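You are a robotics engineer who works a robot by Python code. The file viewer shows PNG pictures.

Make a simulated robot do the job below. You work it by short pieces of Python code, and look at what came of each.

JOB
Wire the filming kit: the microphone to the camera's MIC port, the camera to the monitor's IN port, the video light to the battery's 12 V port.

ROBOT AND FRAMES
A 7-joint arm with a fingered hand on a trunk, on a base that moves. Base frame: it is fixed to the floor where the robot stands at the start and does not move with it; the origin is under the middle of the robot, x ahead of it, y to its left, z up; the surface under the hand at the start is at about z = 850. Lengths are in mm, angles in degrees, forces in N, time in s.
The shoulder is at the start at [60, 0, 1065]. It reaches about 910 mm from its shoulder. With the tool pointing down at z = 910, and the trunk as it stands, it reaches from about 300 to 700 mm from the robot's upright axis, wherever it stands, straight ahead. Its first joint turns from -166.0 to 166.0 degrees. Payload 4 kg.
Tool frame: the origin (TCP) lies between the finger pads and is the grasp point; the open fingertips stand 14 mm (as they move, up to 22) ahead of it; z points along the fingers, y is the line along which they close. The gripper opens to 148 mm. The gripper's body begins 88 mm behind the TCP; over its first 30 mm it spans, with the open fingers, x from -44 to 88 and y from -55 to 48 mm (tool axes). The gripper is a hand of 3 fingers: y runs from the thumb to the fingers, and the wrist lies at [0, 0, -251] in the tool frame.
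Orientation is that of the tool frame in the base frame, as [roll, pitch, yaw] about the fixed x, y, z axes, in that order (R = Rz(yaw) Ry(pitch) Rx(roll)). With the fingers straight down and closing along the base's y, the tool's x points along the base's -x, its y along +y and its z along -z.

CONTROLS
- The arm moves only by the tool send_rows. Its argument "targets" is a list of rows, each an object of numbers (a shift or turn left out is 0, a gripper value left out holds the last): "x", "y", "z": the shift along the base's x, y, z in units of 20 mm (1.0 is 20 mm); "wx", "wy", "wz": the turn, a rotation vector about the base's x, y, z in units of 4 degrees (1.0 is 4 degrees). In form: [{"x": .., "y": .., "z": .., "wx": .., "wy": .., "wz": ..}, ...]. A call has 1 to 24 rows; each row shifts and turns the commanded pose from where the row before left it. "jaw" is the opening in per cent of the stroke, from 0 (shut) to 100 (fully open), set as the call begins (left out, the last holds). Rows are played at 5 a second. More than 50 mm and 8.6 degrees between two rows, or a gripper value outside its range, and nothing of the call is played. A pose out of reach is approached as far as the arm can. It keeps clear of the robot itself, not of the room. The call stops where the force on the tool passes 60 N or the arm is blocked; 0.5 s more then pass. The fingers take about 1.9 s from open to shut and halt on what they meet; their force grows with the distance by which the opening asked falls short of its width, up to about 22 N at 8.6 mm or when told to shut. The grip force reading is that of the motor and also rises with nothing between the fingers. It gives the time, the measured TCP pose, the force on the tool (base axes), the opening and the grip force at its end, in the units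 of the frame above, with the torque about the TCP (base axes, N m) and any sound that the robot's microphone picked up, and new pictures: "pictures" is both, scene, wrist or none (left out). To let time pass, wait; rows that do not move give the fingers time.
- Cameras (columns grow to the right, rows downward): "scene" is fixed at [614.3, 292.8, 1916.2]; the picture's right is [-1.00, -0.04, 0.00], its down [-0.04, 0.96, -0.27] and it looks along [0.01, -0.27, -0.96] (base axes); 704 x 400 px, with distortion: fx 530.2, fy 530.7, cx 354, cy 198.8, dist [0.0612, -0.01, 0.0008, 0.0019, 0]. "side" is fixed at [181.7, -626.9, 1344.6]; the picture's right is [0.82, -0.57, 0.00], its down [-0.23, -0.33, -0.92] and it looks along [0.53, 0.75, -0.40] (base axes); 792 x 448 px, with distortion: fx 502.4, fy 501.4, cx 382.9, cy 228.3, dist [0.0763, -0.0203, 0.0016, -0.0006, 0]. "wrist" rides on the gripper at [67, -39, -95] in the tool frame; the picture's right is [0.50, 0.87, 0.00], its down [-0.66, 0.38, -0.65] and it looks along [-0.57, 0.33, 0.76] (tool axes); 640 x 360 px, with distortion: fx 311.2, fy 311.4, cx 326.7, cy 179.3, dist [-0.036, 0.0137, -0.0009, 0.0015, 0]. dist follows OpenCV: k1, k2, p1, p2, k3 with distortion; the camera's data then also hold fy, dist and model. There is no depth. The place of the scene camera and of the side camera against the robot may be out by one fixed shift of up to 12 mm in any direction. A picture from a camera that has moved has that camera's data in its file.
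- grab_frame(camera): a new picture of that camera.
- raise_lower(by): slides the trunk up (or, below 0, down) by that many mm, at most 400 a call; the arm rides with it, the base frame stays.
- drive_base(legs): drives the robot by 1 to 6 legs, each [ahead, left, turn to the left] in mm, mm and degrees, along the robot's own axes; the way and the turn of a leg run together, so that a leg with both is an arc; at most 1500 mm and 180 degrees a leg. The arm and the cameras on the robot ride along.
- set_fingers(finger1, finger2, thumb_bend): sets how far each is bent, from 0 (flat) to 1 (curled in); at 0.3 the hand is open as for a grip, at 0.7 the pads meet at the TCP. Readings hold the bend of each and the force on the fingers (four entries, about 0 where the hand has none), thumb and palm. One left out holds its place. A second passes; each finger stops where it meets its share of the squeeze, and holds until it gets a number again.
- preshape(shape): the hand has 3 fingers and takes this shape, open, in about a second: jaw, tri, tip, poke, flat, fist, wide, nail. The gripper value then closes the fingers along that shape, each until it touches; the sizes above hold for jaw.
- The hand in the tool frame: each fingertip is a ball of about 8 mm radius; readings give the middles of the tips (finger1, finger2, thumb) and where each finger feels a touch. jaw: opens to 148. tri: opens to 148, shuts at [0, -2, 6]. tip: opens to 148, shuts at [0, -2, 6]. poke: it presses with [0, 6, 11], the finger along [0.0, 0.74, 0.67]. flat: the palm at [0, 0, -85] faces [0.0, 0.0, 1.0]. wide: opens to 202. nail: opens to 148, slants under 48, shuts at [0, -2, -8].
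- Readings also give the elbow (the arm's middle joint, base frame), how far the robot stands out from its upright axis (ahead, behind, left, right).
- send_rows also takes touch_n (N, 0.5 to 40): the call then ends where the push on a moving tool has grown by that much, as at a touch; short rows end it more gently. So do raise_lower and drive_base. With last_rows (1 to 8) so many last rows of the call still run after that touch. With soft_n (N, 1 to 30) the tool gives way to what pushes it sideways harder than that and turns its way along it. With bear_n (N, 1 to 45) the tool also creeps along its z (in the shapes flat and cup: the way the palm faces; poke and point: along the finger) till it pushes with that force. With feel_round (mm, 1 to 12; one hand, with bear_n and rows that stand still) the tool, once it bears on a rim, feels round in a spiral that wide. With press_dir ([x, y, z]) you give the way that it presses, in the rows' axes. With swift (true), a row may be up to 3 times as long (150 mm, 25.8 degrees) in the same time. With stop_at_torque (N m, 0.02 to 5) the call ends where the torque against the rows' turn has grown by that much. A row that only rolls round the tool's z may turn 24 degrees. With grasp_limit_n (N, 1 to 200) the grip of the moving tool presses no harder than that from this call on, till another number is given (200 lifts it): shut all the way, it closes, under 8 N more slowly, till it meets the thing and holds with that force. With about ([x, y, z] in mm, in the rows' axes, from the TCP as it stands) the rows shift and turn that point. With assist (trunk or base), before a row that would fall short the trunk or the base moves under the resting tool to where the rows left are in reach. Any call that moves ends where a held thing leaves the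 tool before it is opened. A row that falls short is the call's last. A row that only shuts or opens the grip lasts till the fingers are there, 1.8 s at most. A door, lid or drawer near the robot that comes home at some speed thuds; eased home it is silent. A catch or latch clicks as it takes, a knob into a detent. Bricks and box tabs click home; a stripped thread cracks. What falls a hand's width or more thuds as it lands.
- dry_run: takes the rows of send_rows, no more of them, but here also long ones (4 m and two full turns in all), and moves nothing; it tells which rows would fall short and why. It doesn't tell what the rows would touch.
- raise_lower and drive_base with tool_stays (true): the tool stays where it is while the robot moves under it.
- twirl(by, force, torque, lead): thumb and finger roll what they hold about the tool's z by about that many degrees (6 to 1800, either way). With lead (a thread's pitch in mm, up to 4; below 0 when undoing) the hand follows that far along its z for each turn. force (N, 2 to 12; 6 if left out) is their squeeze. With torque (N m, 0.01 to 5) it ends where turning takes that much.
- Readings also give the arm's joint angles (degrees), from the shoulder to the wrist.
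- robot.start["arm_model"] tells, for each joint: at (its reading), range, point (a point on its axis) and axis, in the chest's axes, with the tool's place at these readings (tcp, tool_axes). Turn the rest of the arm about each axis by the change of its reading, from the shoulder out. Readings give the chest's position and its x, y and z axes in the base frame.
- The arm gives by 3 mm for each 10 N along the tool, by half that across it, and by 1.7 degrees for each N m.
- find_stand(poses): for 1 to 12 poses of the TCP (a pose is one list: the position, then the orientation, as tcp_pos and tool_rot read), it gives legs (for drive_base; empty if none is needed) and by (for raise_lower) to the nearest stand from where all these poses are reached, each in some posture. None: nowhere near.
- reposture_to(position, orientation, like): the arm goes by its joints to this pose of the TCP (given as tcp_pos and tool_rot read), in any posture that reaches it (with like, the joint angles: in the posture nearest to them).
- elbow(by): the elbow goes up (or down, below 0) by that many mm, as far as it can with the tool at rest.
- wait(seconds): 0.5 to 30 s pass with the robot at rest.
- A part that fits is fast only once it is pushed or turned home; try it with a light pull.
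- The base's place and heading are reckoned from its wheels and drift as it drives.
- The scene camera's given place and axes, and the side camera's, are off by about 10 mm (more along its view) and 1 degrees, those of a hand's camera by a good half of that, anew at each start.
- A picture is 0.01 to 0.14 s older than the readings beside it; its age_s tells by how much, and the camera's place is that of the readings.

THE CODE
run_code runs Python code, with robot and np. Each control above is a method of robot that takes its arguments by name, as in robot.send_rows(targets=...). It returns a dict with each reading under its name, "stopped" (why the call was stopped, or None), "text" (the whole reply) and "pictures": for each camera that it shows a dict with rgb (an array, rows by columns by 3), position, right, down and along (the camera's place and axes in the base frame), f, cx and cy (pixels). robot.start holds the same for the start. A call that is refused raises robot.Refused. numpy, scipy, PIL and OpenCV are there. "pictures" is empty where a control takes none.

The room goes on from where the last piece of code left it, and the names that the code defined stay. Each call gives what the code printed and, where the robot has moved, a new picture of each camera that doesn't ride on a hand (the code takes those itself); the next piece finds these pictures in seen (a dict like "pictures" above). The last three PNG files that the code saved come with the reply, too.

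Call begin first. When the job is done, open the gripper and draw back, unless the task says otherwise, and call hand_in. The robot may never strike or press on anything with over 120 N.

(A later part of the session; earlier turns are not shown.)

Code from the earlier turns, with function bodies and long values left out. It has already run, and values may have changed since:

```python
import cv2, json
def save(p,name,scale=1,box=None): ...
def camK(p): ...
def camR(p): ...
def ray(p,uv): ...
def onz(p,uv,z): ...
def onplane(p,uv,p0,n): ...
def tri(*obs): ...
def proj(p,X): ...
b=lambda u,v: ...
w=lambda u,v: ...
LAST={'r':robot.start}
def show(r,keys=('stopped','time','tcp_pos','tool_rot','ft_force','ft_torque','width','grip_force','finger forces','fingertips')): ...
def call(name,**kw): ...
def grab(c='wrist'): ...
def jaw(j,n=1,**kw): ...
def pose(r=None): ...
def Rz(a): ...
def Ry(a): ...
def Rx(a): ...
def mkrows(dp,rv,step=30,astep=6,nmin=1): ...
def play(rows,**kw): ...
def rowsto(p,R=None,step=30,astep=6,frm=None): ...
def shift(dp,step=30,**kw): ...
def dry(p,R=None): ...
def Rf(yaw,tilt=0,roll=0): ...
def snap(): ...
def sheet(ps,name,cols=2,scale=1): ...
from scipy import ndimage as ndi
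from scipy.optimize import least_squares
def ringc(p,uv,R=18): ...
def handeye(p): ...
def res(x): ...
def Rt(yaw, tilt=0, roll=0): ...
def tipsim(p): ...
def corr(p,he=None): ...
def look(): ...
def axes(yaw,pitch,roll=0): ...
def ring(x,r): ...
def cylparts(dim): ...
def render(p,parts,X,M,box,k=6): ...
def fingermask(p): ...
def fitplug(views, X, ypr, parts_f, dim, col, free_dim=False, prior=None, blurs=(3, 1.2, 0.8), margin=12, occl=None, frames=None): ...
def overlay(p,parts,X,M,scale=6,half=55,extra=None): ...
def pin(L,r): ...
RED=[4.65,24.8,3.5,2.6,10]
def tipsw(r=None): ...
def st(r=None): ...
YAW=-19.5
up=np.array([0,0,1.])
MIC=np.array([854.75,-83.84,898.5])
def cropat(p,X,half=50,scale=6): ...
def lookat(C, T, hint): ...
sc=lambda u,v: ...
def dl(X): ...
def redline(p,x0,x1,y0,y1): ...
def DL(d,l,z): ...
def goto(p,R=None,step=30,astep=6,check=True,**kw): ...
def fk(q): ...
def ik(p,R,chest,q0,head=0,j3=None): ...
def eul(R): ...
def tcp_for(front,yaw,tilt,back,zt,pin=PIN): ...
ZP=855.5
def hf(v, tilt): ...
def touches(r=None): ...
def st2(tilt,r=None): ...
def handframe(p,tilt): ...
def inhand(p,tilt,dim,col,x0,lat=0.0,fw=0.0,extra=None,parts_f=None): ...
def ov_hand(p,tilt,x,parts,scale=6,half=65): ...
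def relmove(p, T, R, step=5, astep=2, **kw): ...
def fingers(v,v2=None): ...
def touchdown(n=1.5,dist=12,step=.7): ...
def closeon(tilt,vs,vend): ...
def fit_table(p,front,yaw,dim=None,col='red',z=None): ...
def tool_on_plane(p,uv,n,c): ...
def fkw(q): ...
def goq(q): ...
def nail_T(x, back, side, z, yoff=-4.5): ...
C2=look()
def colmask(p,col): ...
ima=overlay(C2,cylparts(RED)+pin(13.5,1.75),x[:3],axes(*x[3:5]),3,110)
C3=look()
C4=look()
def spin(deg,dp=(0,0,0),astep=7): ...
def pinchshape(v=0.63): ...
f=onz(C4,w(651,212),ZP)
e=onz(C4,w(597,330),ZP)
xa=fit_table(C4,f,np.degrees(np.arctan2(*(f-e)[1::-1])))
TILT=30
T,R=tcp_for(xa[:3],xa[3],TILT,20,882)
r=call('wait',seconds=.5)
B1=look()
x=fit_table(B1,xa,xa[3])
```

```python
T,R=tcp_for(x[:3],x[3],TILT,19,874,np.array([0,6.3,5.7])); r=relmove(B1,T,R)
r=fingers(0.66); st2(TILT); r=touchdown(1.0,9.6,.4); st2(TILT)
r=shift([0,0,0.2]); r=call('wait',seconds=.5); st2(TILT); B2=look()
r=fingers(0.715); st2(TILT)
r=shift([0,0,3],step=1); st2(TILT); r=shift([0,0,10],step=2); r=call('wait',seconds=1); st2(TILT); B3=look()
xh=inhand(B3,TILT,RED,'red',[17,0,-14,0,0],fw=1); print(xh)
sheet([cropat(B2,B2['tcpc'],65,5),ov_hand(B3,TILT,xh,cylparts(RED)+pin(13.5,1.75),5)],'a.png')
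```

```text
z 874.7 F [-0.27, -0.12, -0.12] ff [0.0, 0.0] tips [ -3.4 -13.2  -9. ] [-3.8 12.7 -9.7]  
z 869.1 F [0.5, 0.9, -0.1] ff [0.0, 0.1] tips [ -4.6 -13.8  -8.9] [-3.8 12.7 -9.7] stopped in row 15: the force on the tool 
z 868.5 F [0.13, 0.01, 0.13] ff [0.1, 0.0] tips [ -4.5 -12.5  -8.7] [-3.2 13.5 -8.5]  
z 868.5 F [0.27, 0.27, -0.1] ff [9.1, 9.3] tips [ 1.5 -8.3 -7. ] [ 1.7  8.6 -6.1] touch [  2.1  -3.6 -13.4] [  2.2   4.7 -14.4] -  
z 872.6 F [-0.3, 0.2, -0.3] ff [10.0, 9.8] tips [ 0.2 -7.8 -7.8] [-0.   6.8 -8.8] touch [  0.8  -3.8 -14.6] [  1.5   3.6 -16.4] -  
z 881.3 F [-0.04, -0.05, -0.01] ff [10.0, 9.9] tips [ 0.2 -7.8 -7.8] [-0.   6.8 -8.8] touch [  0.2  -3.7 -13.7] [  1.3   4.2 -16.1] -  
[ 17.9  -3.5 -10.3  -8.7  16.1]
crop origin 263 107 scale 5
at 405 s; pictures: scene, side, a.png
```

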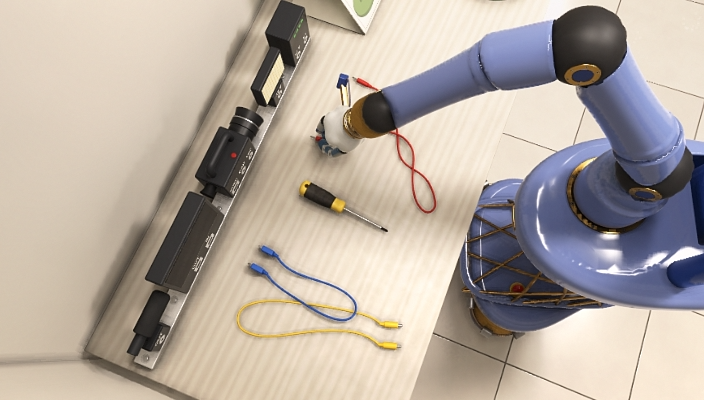

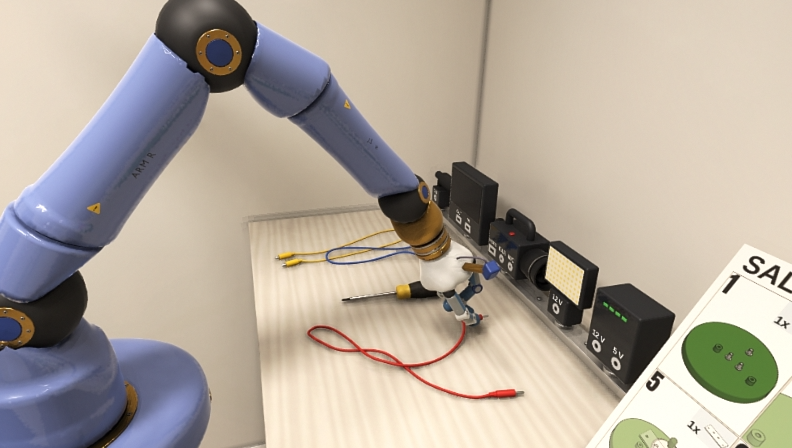

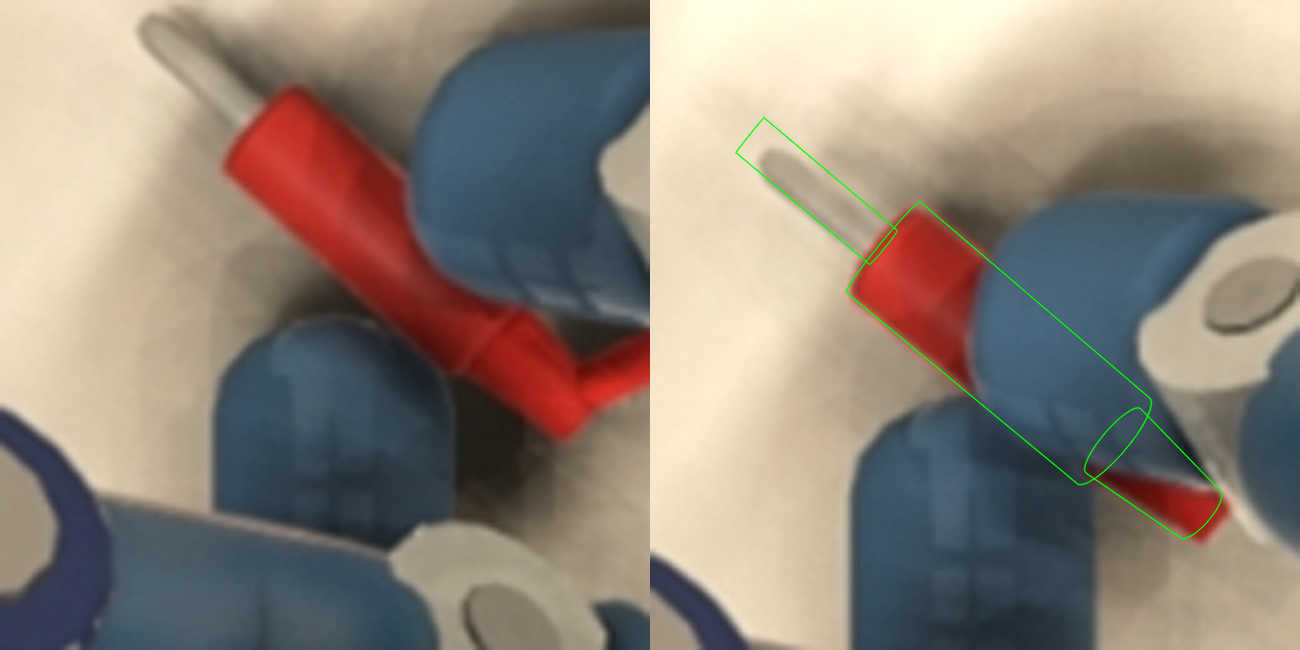

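```python
def zoom(p,x0,y0,wd,ht,scale,grid=True):
    im=cv2.resize(p['rgb'][y0:y0+ht,x0:x0+wd],None,fx=scale,fy=scale,interpolation=cv2.INTER_CUBIC).copy()
    if grid:
        for u in range((x0//10+1)*10,x0+wd,10):
            X=int((u-x0+.5)*scale); cv2.line(im,(X,0),(X,7),(0,0,0),1)
            if u%20==0: cv2.putText(im,str(u),(X-13,19),0,.42,(0,120,0),1,cv2.LINE_AA)
        for v in range((y0//10+1)*10,y0+ht,10):
            Y=int((v-y0+.5)*scale); cv2.line(im,(0,Y),(7,Y),(0,0,0),1)
            if v%20==0: cv2.putText(im,str(v),(9,Y+4),0,.42,(0,120,0),1,cv2.LINE_AA)
    return im
ZX,ZY,ZS=270,90,6
def z2p(u,v): return np.array([ZX+(u+.5)/ZS-.5,ZY+(v+.5)/ZS-.5])
sheet([zoom(B2,ZX,ZY,125,125,ZS),zoom(B3,ZX,ZY,125,125,ZS)],'a.png')
```

```text
at 405 s; pictures: a.png
```

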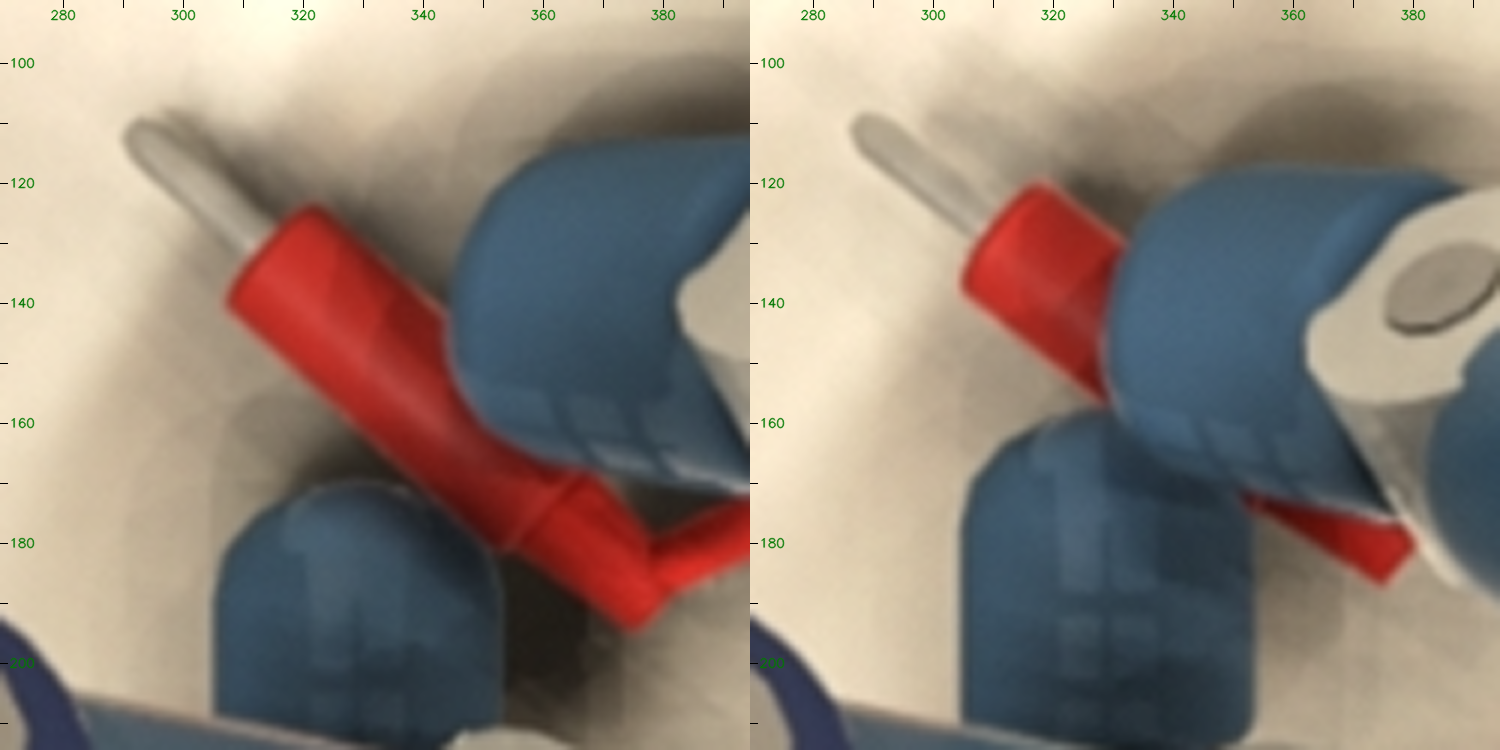

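```python
def hray(p,uv,tilt):
    o,d=ray(p,uv); O,Rr=handframe(p,tilt); return Rr.T@(o-O),Rr.T@d
def on_h(p,uv,tilt,i,c):
    o,d=hray(p,uv,tilt); return o+d*(c-o[i])/d[i]
P2=[z2p(130,127),z2p(272.5,252.5),z2p(650,610)]; P3=[z2p(105,120),z2p(252,232.5),z2p(647,565)]
zz=-(868.5-855.3)
Q=np.array([on_h(B2,u,TILT,2,zz) for u in P2]); print(Q,np.linalg.norm(Q[0]-Q[1]),np.linalg.norm(Q[2]-Q[1]))
def ptfit(p,tilt,uvs,ss,x0,lat=0,fw=1,wlat=2,wy=0.15,wp=0.1):
    O,Rr=handframe(p,tilt)
    def f(x):
        a=axes(x[3],x[4])[:,0]; X=x[:3]+np.outer(ss,a)
        y=x[1]+(fw-x[0])/a[0]*a[1]
        return np.r_[(proj(p,X@Rr.T+O)-np.array(uvs)).ravel()*2,(y-lat)*wlat,x[3]*wy,x[4]*wp]
    s=least_squares(f,x0); return s.x,s.fun
SS=[np.linalg.norm(Q[0]-Q[1]),0,-np.linalg.norm(Q[2]-Q[1])]
print(ptfit(B3,TILT,P3,SS,[17,0,-14,0,0]))
print(ptfit(B2,TILT,P2,SS,[17,0,-14,0,0]))
```

```text
[[ 29.8  -1.8 -13.2]
 [ 16.5  -1.7 -13.2]
 [-18.7   0.1 -13.2]] 13.327254138027206 35.18127679439385
(array([ 18.7,  -0.6, -14.7,  -0.3,   3.2]), array([ 0.4, -0.8, -0. ,  1.8, -0.6, -0.7, -1. , -0. ,  0.3]))
(array([ 16.5,  -1.2, -13.6,  -3.1,   1.2]), array([ 0.5, -0.5, -0.3,  1.2, -0.3, -0.5, -0.7, -0.5,  0.1]))
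at 405 s; pictures: none, as the robot has not moved
```

```python
xh=ptfit(B3,TILT,P3,SS,[17,0,-14,0,0])[0]; LP=13.3
def aim(xh,apex,yaw,tilt,lp=None,pitch=0,roll=0):
    Mh=axes(xh[3],xh[4],roll); Hd=axes(yaw,pitch)@Mh.T; ah=xh[:3]+(lp or LP)*Mh[:,0]
    return np.array(apex)-Hd@ah, Hd@Rt(0,tilt)
PY=-19.7; pd=Rz(PY)@[1,0,0]; pl=Rz(PY)@[0,1,0]
r=shift([0,0,35],step=5); 
T,R=aim(xh,MIC-55*pd-25*pl+[0,0,5],PY,TILT); r=goto(T,R,step=6,astep=2); r=call('wait',seconds=.5); st2(TILT); M1=look()
T,R=aim(xh,MIC-25*pd,PY,TILT); r=goto(T,R,step=5,astep=2); r=call('wait',seconds=.5); st2(TILT); M2=look(); print(r['joint angles'])
print(proj(M1,MIC),proj(M2,MIC))
save(M1,'a.png',2); save(zoom(M2,200,20,220,190,5),'b.png')
```

```text
z 919.8 F [0.2, 0.29, -0.25] ff [10.4, 10.2] tips [ 0.2 -7.8 -7.8] [-0.7  7.9 -8.5] touch [  0.8  -4.1 -14. ] [  0.2   3.6 -16.2] -  
z 914.6 F [0.03, -0.34, 0.34] ff [10.4, 10.3] tips [ 0.2 -7.8 -7.8] [-0.7  7.9 -8.5] touch [  0.7  -5.4 -16.1] [ -0.3   4.4 -16.1] -  
[13.3, 46.4, 22.0, 75.3, -38.6, 40.1, -136.3]
[[184.7  78.6]] [[240.9  75.4]]
at 412 s; pictures: scene, side, a.png, b.png
```

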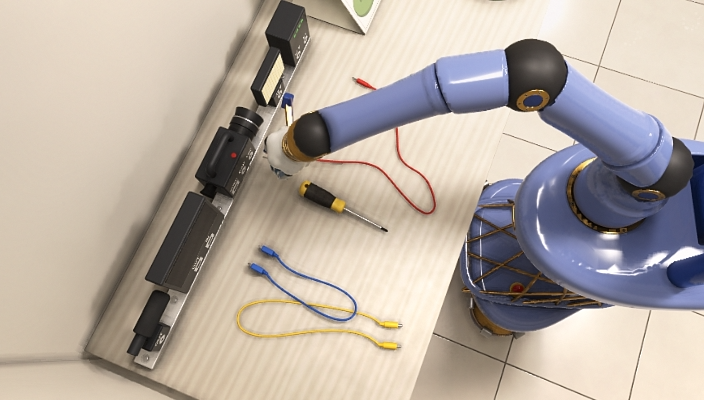

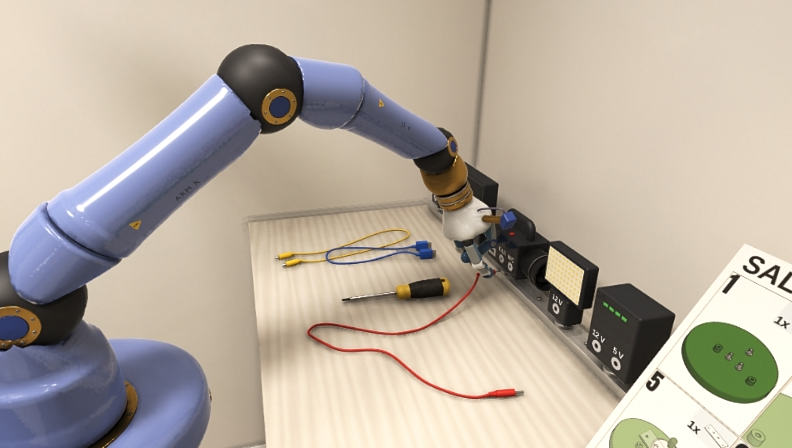

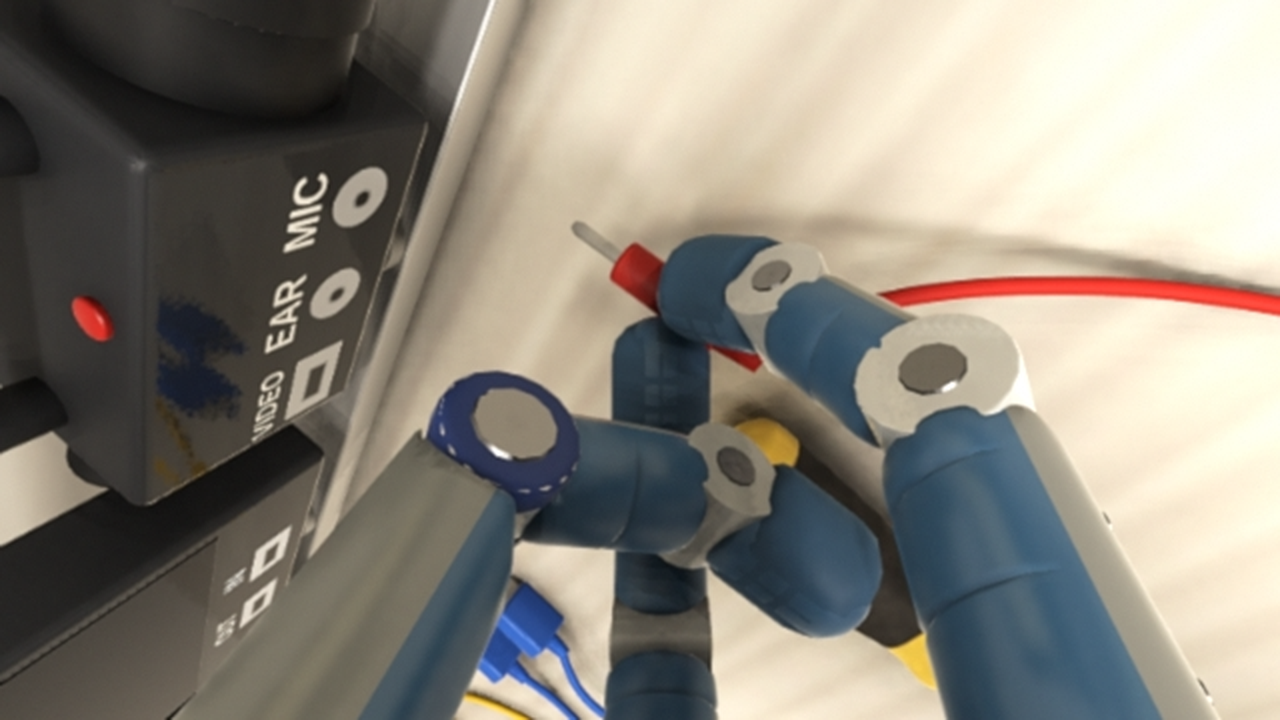

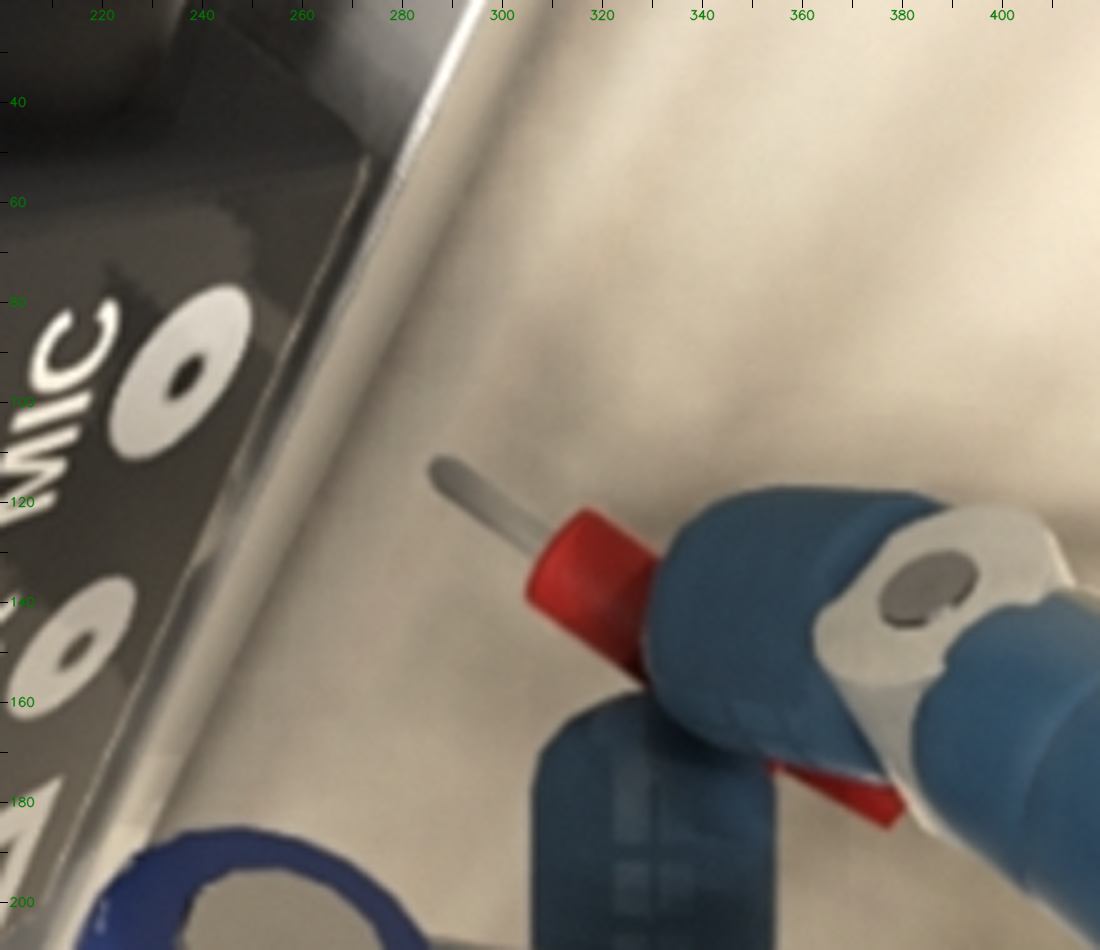

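```python
def ringfit(p,uv,R=26):
    g=p['rgb'].astype(float).mean(2); u,v=int(round(uv[0])),int(round(uv[1])); k=4; x0,y0=max(u-R,0),max(v-R,0)
    c=cv2.resize(g[y0:v+R+1,x0:u+R+1],None,fx=k,fy=k,interpolation=cv2.INTER_CUBIC)
    cu,cv=(uv[0]-x0+.5)*k-.5,(uv[1]-y0+.5)*k-.5
    yy,xx=np.indices(c.shape); near=np.hypot(xx-cu,yy-cv)<9*k
    hi=np.percentile(c[near],75); lo=np.percentile(c,25)
    m=ndi.binary_fill_holes(c>(hi+lo)/2); m=ndi.binary_opening(m,iterations=k*2)
    L,n=ndi.label(m); mm=(L==L[int(cv),int(cu)]).astype(np.uint8)
    ct=max(cv2.findContours(mm,cv2.RETR_EXTERNAL,cv2.CHAIN_APPROX_NONE)[0],key=len)[:,0]
    return ((ct+.5)/k-.5+[x0,y0])[::4]
def portfit(obs,X0,yaw=None,rad=None):
    # obs: list of (picture, contour); circle in a vertical plane
    rays=[(p['position'],np.array([ray(p,u)[1] for u in c])) for p,c in obs]
    def f(x):
        n=Rz(x[3])@[1,0,0]; out=[]
        for o,D in rays:
            Q=o+D*(((x[:3]-o)@n)/(D@n))[:,None]; out.append((np.linalg.norm(Q-x[:3],axis=1)-x[4])/np.sqrt(len(D))*10)
        return np.r_[np.concatenate(out),0 if yaw is None else (x[3]-yaw)*2,0 if rad is None else (x[4]-rad)*30]
    s=least_squares(f,np.r_[X0,PY,8.5],loss='soft_l1',f_scale=.3); return s.x,np.sqrt(np.mean(s.fun**2))
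r=shift(-10*pd+25*pl+[0,0,20],step=5); r=call('wait',seconds=.5); M3=look()
X0=tri((M1,(180,98.5)),(M2,(236,94)))[0]; print(X0)
ob=[(p,ringfit(p,proj(p,X0)[0])) for p in (M1,M2,M3)]
with np.printoptions(precision=2):
    print(portfit(ob,X0)); print(portfit(ob,X0,PY)); 
    E0=X0+34.2*pl; obe=[(p,ringfit(p,proj(p,E0)[0])) for p in (M1,M2,M3)]; print(portfit(obe,E0,PY))
    for o in ob: print(portfit([o],X0,PY,portfit(ob,X0,PY)[0][4]))
```

```text
[851.3 -77.2 905.4]
(array([854.45, -74.9 , 901.9 , -17.22,   8.5 ]), np.float64(0.8328696153320684))
(array([854.5 , -74.87, 901.82, -17.83,   8.54]), np.float64(0.8701408866563969))
(array([866.62, -42.57, 900.16, -17.54,   8.59]), np.float64(0.8995611374681491))
(array([853.52, -74.96, 903.15, -18.31,   8.54]), np.float64(0.3792236575121618))
(array([854.55, -76.2 , 901.11, -18.43,   8.54]), np.float64(0.3422280787910101))
(array([853.9 , -74.93, 902.66, -18.94,   8.54]), np.float64(0.2511911806188545))
at 415 s; pictures: scene, side
```

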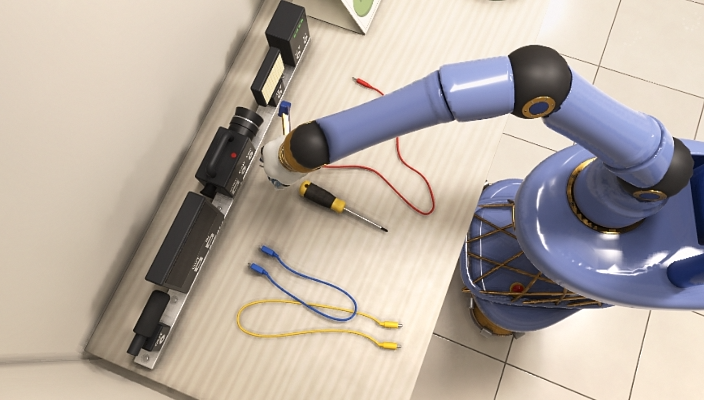

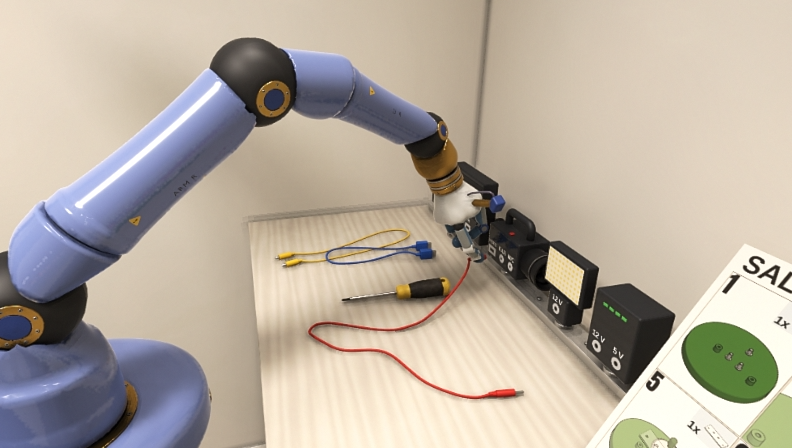

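```python
MIC=np.array([854.2,-75.2,902.]); PY=-19.2; pd=Rz(PY)@[1,0,0]; pl=Rz(PY)@[0,1,0]
xh,e=ptfit(M2,TILT,[(286.2,112.0),(311.1,129.8),(379.7,181.8)],SS,xh); print(xh,e)
T,R=aim(xh,MIC-20*pd,PY,TILT); r=relmove(M3,T,R,step=5); 
r=shift(14*pd,step=2,touch_n=2); r=call('wait',seconds=.5); st2(TILT); M4=look()
def marks(p,im,pts,x0,y0,s,col=(255,0,255)):
    for X in pts:
        u=(proj(p,X)[0]-[x0,y0]+.5)*s; cv2.drawMarker(im,(int(u[0]),int(u[1])),col,cv2.MARKER_CROSS,10,1)
    return im
def apexw(p,xh,tilt,lp=None):
    O,Rr=handframe(p,tilt); M=axes(xh[3],xh[4]); return O+Rr@(xh[:3]+(lp or LP)*M[:,0])
po=portfit([(M4,ringfit(M4,proj(M4,MIC)[0]))],MIC,PY,8.54)[0]; A=apexw(M4,xh,TILT); print(po,'port-apex (d,l,z)',(po[:3]-A)@np.c_[pd,pl,up])
ZX,ZY,ZS=240,70,7
save(marks(M4,zoom(M4,ZX,ZY,150,130,ZS),[A,po[:3]],ZX,ZY,ZS),'a.png')
```

```text
[ 18.4  -0.  -14.8   2.    4.6] [ 0.1 -0.6  0.6  1.5 -0.9 -0.6 -1.3  0.3  0.5]
z 917.9 F [-0.03, -0.18, -0.02] ff [10.5, 10.4] tips [ 0.2 -7.8 -7.8] [-0.7  7.9 -8.5] touch [  1.   -5.5 -15.8] [  0.3   3.5 -15.3] -  
[855.9 -75.2 900.2 -18.3   8.5] port-apex (d,l,z) [ 7.6  1.1 -2.5]
at 419 s; pictures: scene, side, a.png
```

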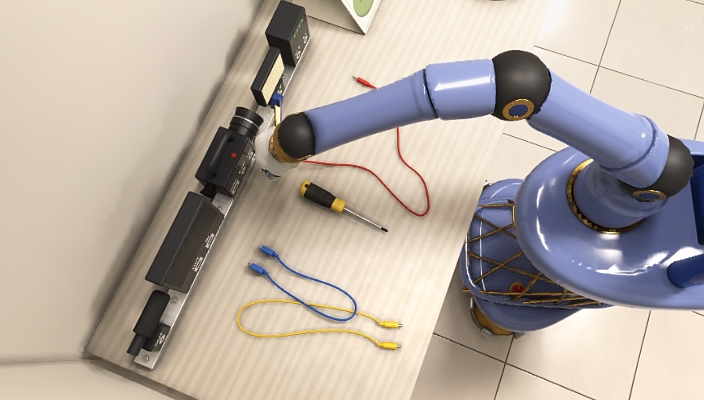

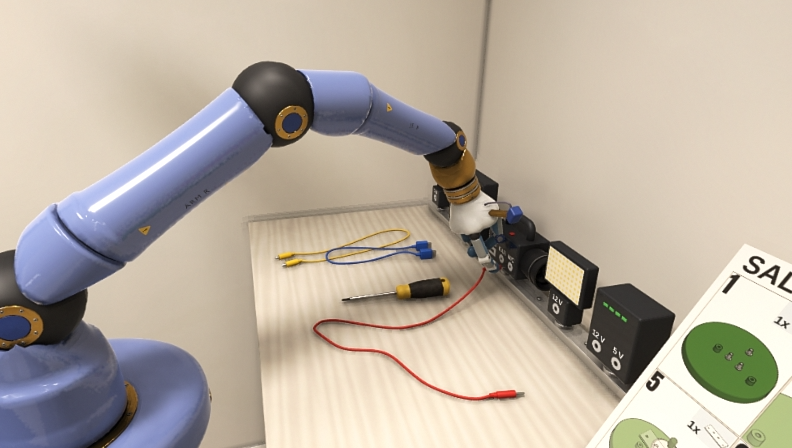

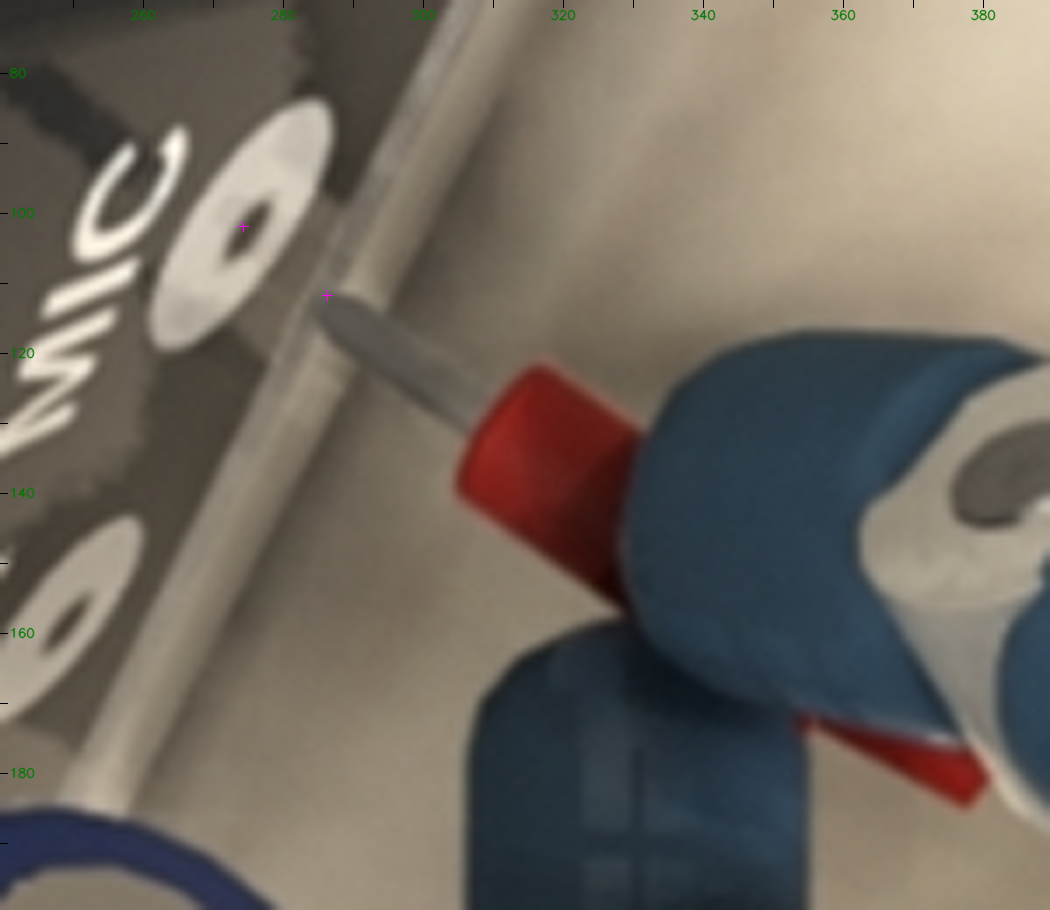

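```python
def fdl(r=None):
    r=r or LAST['r']; F=np.array(r.get('mean force',r['ft_force'])); return F@np.c_[pd,pl,up]
def push(dist,n,step=.6):
    return call('send_rows',targets=mkrows(dist*pd,[0,0,0],step)[:24],touch_n=n)
def rep(tag=''):
    r=call('wait',seconds=.5); p=look()
    print(tag,'tcp',((p['tcpc']+p['tcp'])/2-PORT)@np.c_[pd,pl,up],'F',fdl(),'ff',r['finger forces'][:2],'tips',hf(r['fingertips'][0],TILT),hf(r['fingertips'][1],TILT)); return p
def heard(r):
    if r['stopped']: print('  stopped:',r['stopped'][:70])
    for l in r['text'].split('\n'):
        if l.startswith('heard'): print('  ',l)
PORT=MIC
r=shift(0.5*pl-1.3*up); 
r=push(12,2); heard(r); M5=rep()
save(zoom(M5,ZX,ZY,150,130,ZS),'a.png')
```

```text
stopped: stopped in row 20: the force on the tool changed by as much as was ask
 tcp [-25.6   1.8  15.2] F [-0.4 -0.2  0.4] ff [10.5, 10.2] tips [-0.5 -8.7 -9.3] [-0.6  7.  -9. ]
at 424 s; pictures: scene, side, a.png
```

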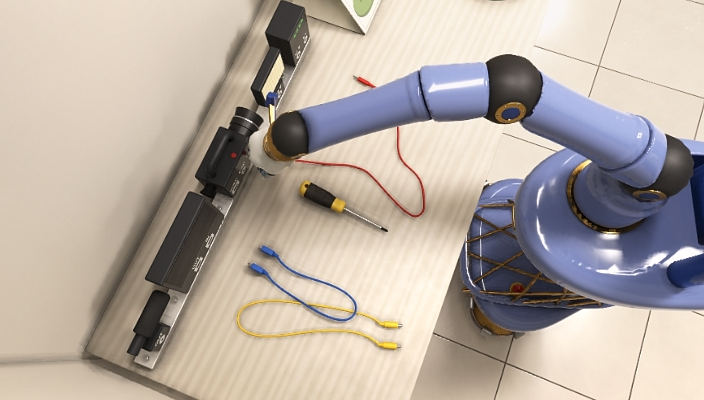

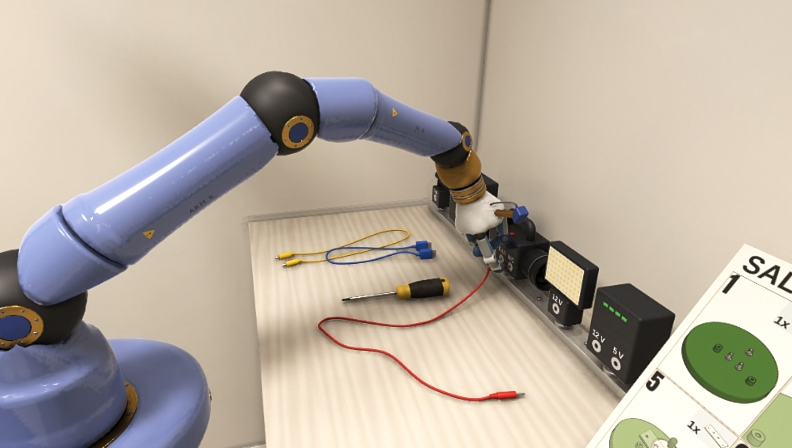

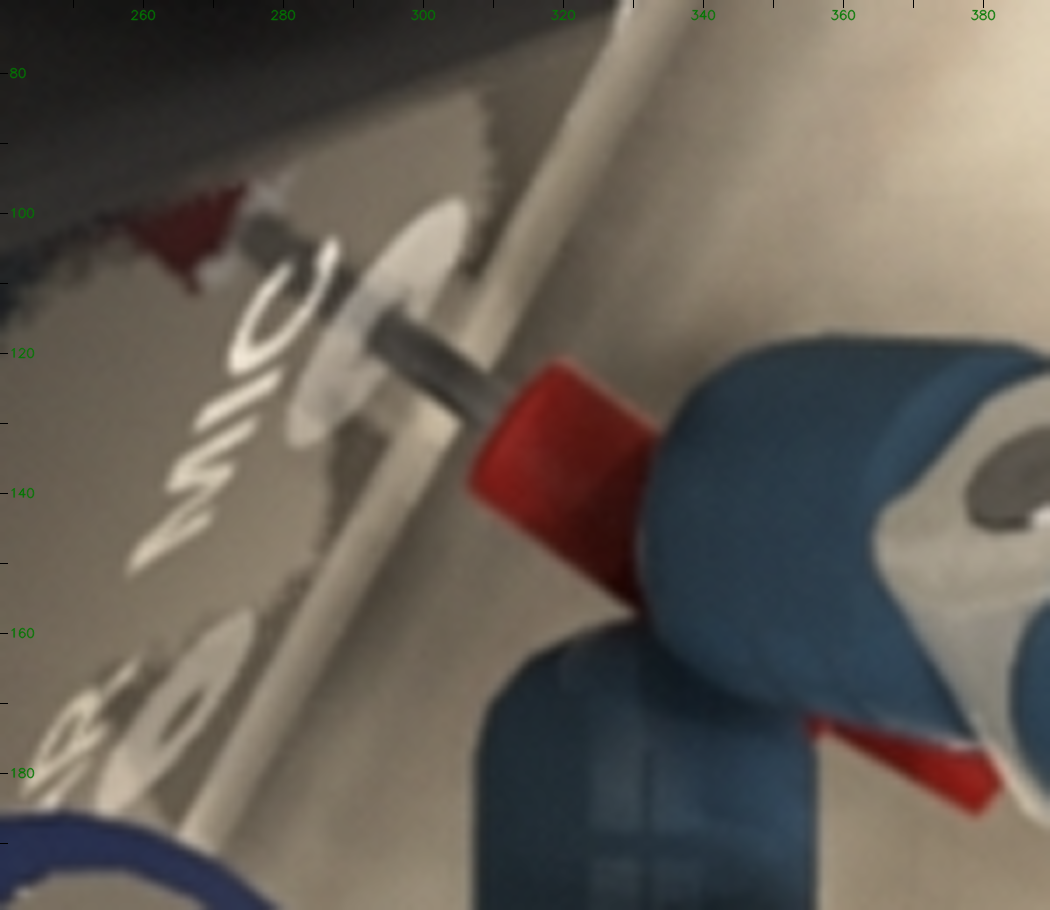

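```python
ims=[]
for i in range(3):
    r=push(3,4,.4); heard(r); p=rep(); ims.append(zoom(p,ZX,ZY,150,130,4))
    if fdl()[0]<-4: break
sheet(ims,'a.png',2)
```

```text
tcp [-22.7   2.1  15.1] F [-3.7 -0.2  0.2] ff [10.9, 10.4] tips [ -1.3  -7.9 -10.2] [-2.5  7.7 -9.2]
 tcp [-20.1   2.5  15.2] F [-3.3 -0.3  0.3] ff [10.9, 10.2] tips [ -1.3  -7.9 -10.2] [-2.5  7.7 -9.2]
 tcp [-17.7   2.4  15.4] F [-5.5 -0.3  0.5] ff [11.4, 10.6] tips [-2.3 -7.5 -9.1] [ -3.2   6.4 -10.7]
at 431 s; pictures: scene, side, a.png
```

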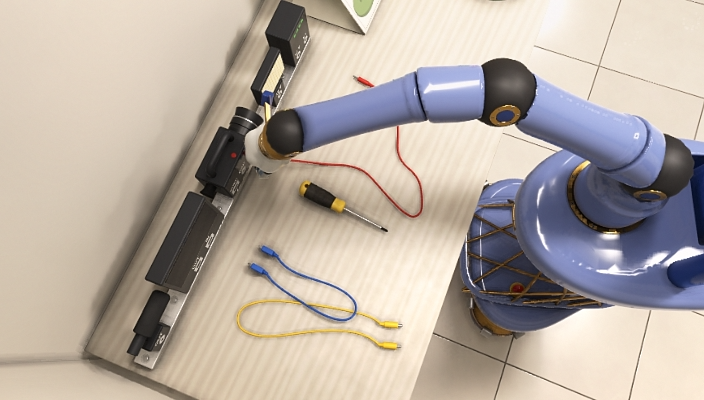

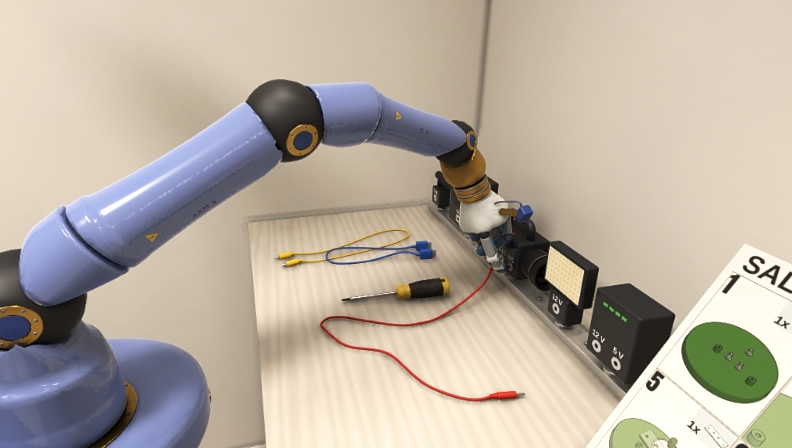

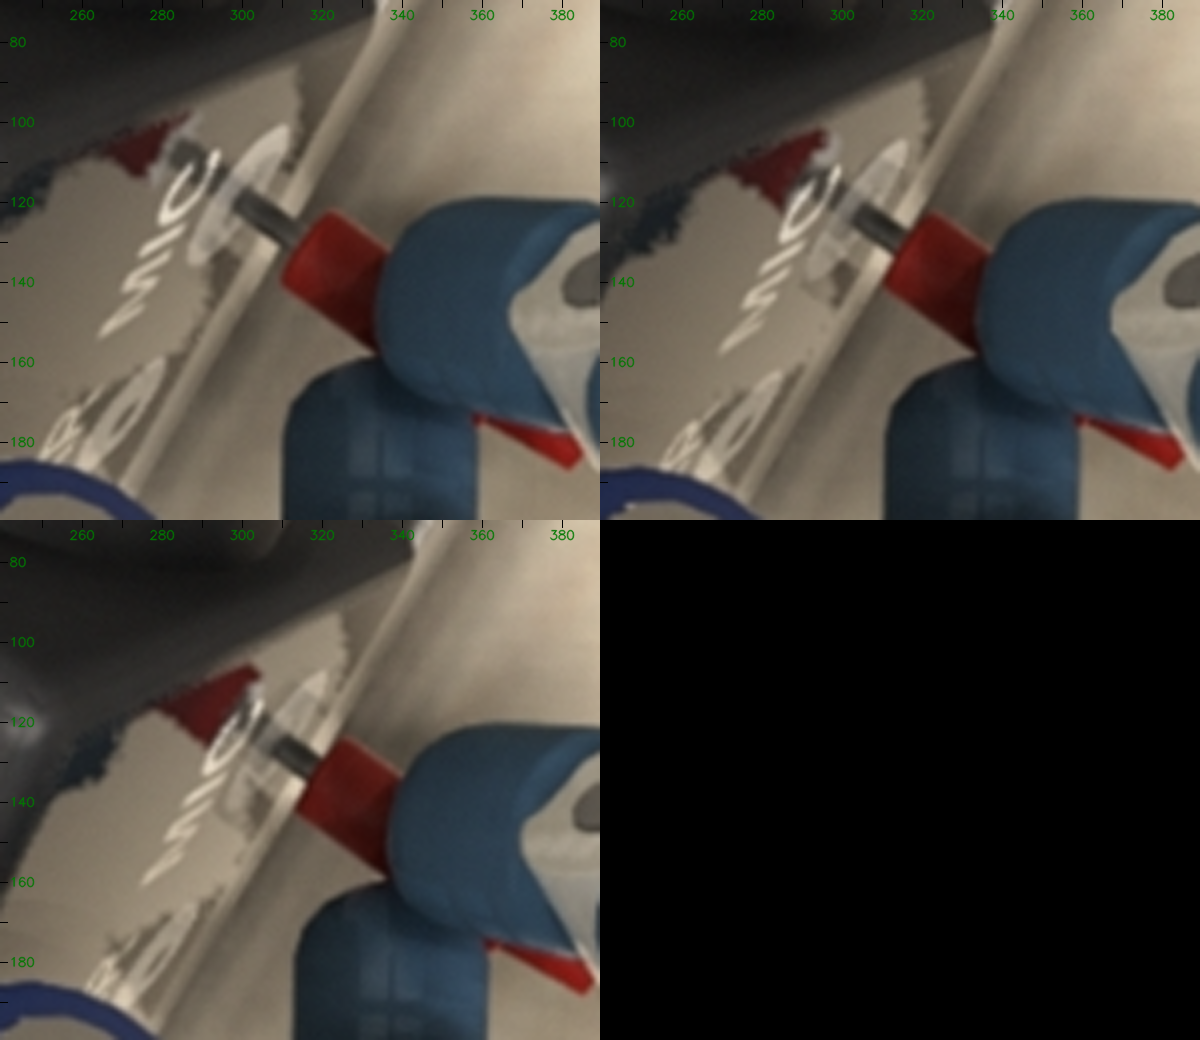

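```python
ims=[]
for i in range(4):
    r=push(2,5,.4); heard(r); p=rep(); print('   thumb',LAST['r']['finger forces'][4:]); ims.append(zoom(p,ZX,ZY,150,130,4))
    if fdl()[0]<-10 or LAST['r']['finger forces'][4]>1 or 'heard' in r['text']: break
sheet(ims,'a.png',2); save(p,'b.png',2)
```

```text
tcp [-13.    1.   16.6] F [-2.6 -4.6 -0.4] ff [4.9, 0.1] tips [-2.8 -6.2 -8. ] [2.8 3.  0.3]
   thumb [0.0, 0.1]
 tcp [-12.4   2.7  15.2] F [-0.   0.1  0.1] ff [0.0, 0.0] tips [ 0.4 -5.4 -1.5] [-0.4  7.  -6.8]
   thumb [0.0, 0.1]
 tcp [-9.3  4.7 14.7] F [-0.4  0.   0.2] ff [0.1, 0.0] tips [ 0.4 -5.4 -1.5] [-0.4  7.  -6.8]
   thumb [0.0, 0.1]
 tcp [-8.4  3.8 15.4] F [-2.1 -0.2  0.9] ff [3.2, 0.0] tips [-0.3 -4.8 -2.3] [-0.4  7.  -6.8]
   thumb [0.0, 0.1]
at 439 s; pictures: scene, side, a.png, b.png
```

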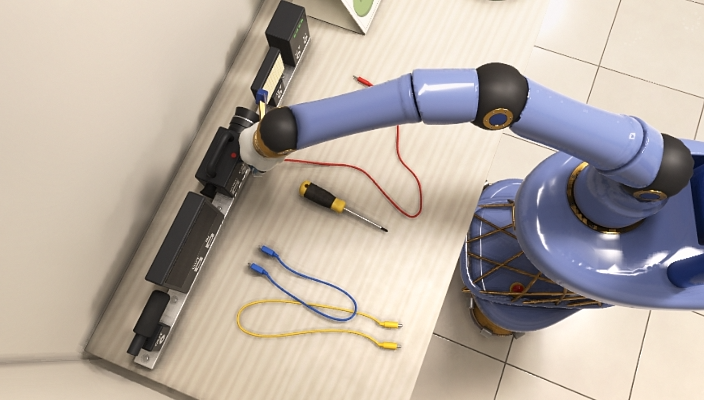

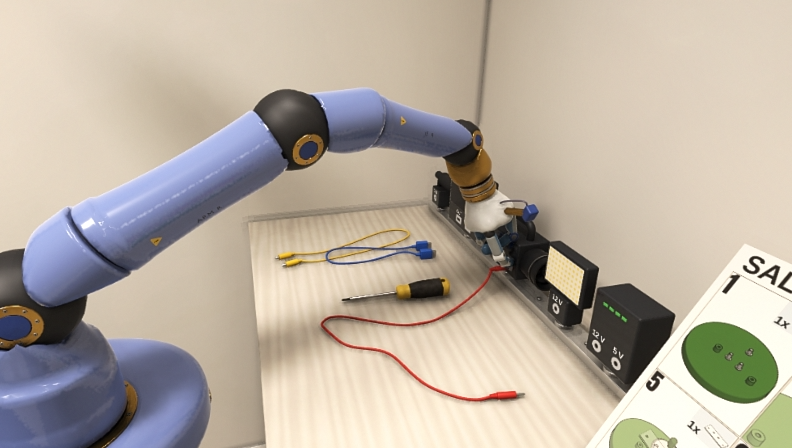

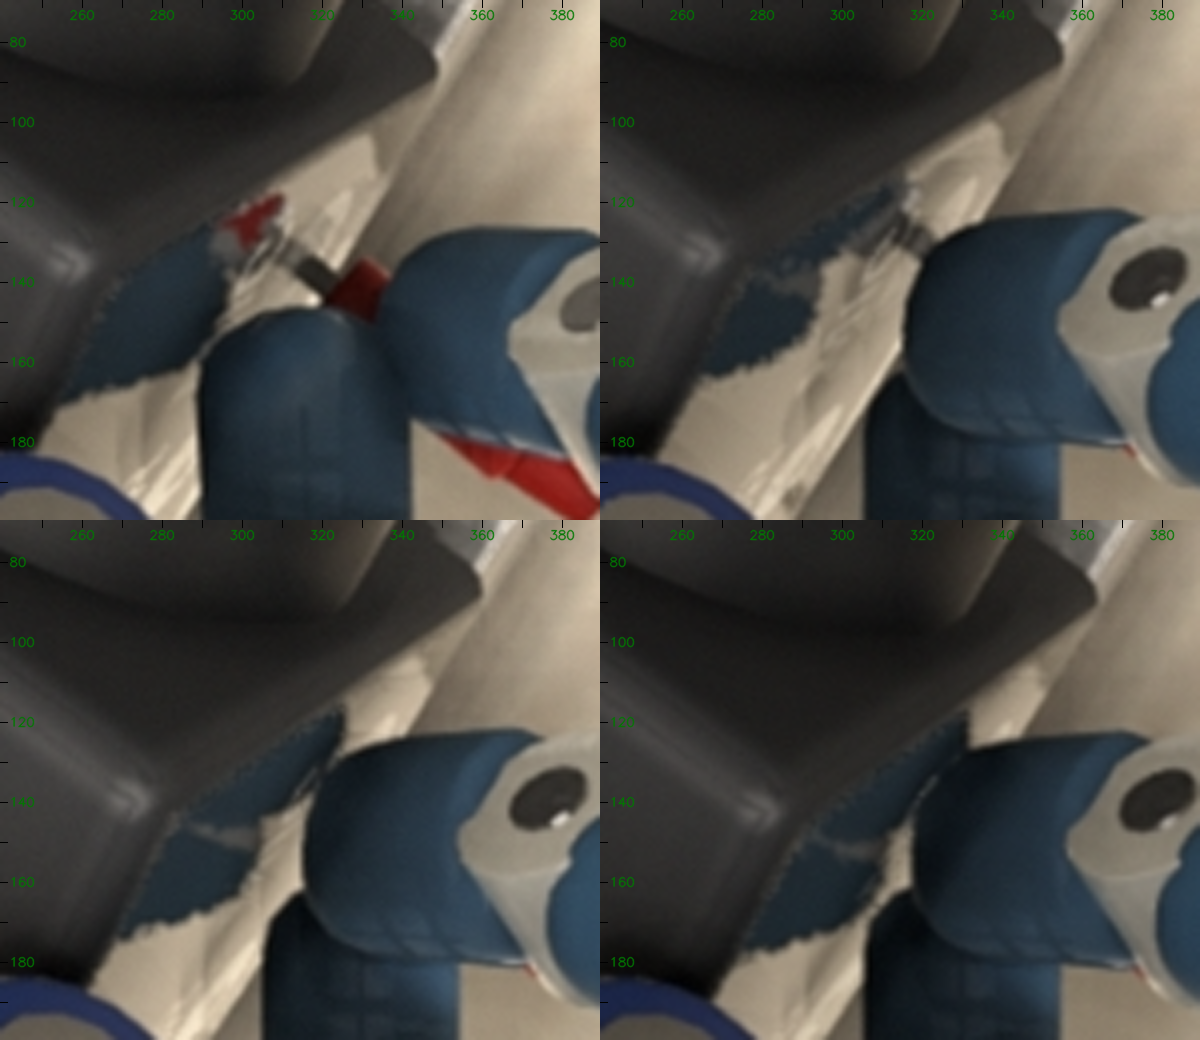

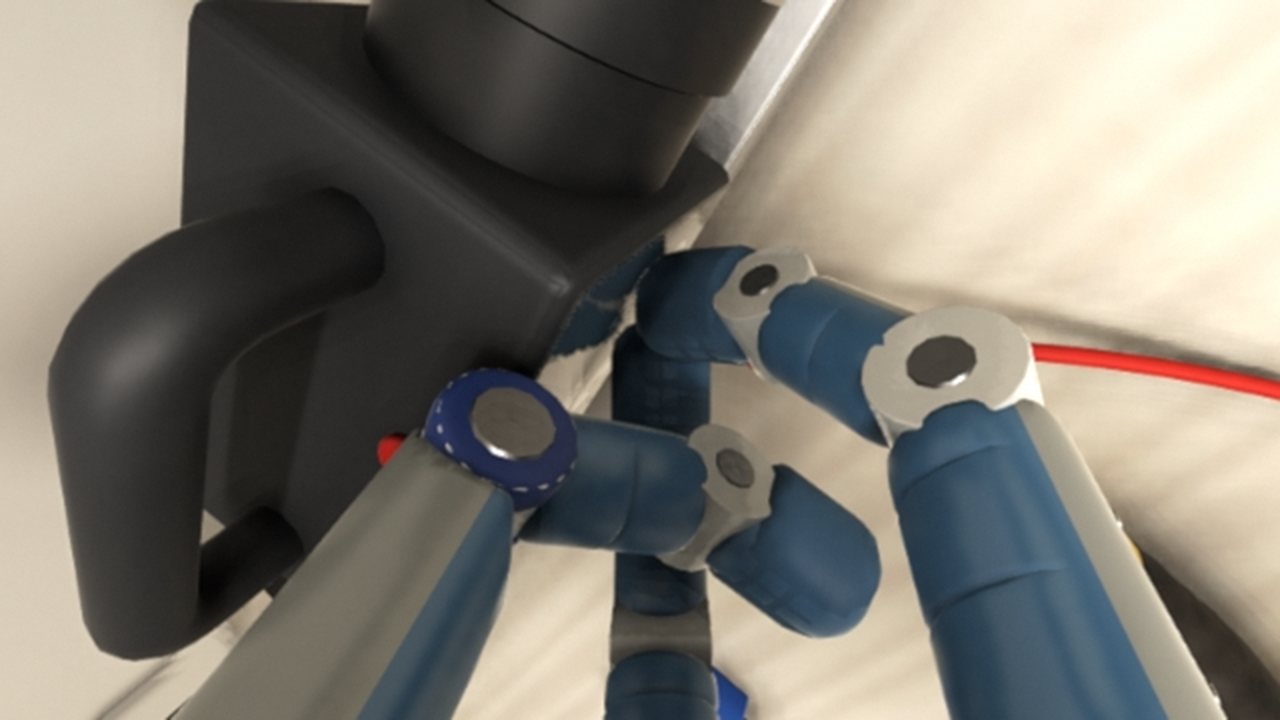

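```python
r=shift(-6*pd+7*up,step=2); rep()
r=fingers(0.63); 
r=shift(-25*pd,step=4)
T=PORT-48*pd+18*up; r=goto(T,Rt(PY,38),step=4,astep=2); TILT=38; M6=rep()
save(zoom(M6,200,40,220,190,5),'a.png'); save(grab('side'),'b.png',8,(450,220,560,300))
```

```text
tcp [-13.5   4.2  21.8] F [-0.1 -0.3 -0.1] ff [0.0, 0.1] tips [ 0.4 -4.9 -1.4] [-0.4  7.  -6.8]
 tcp [-47.6  -1.4  17.4] F [-0.  -0.1 -0.1] ff [0.0, 0.0] tips [ -4.8 -18.  -10.3] [ -3.8  18.  -11.1]
at 447 s; pictures: scene, side, a.png, b.png
```

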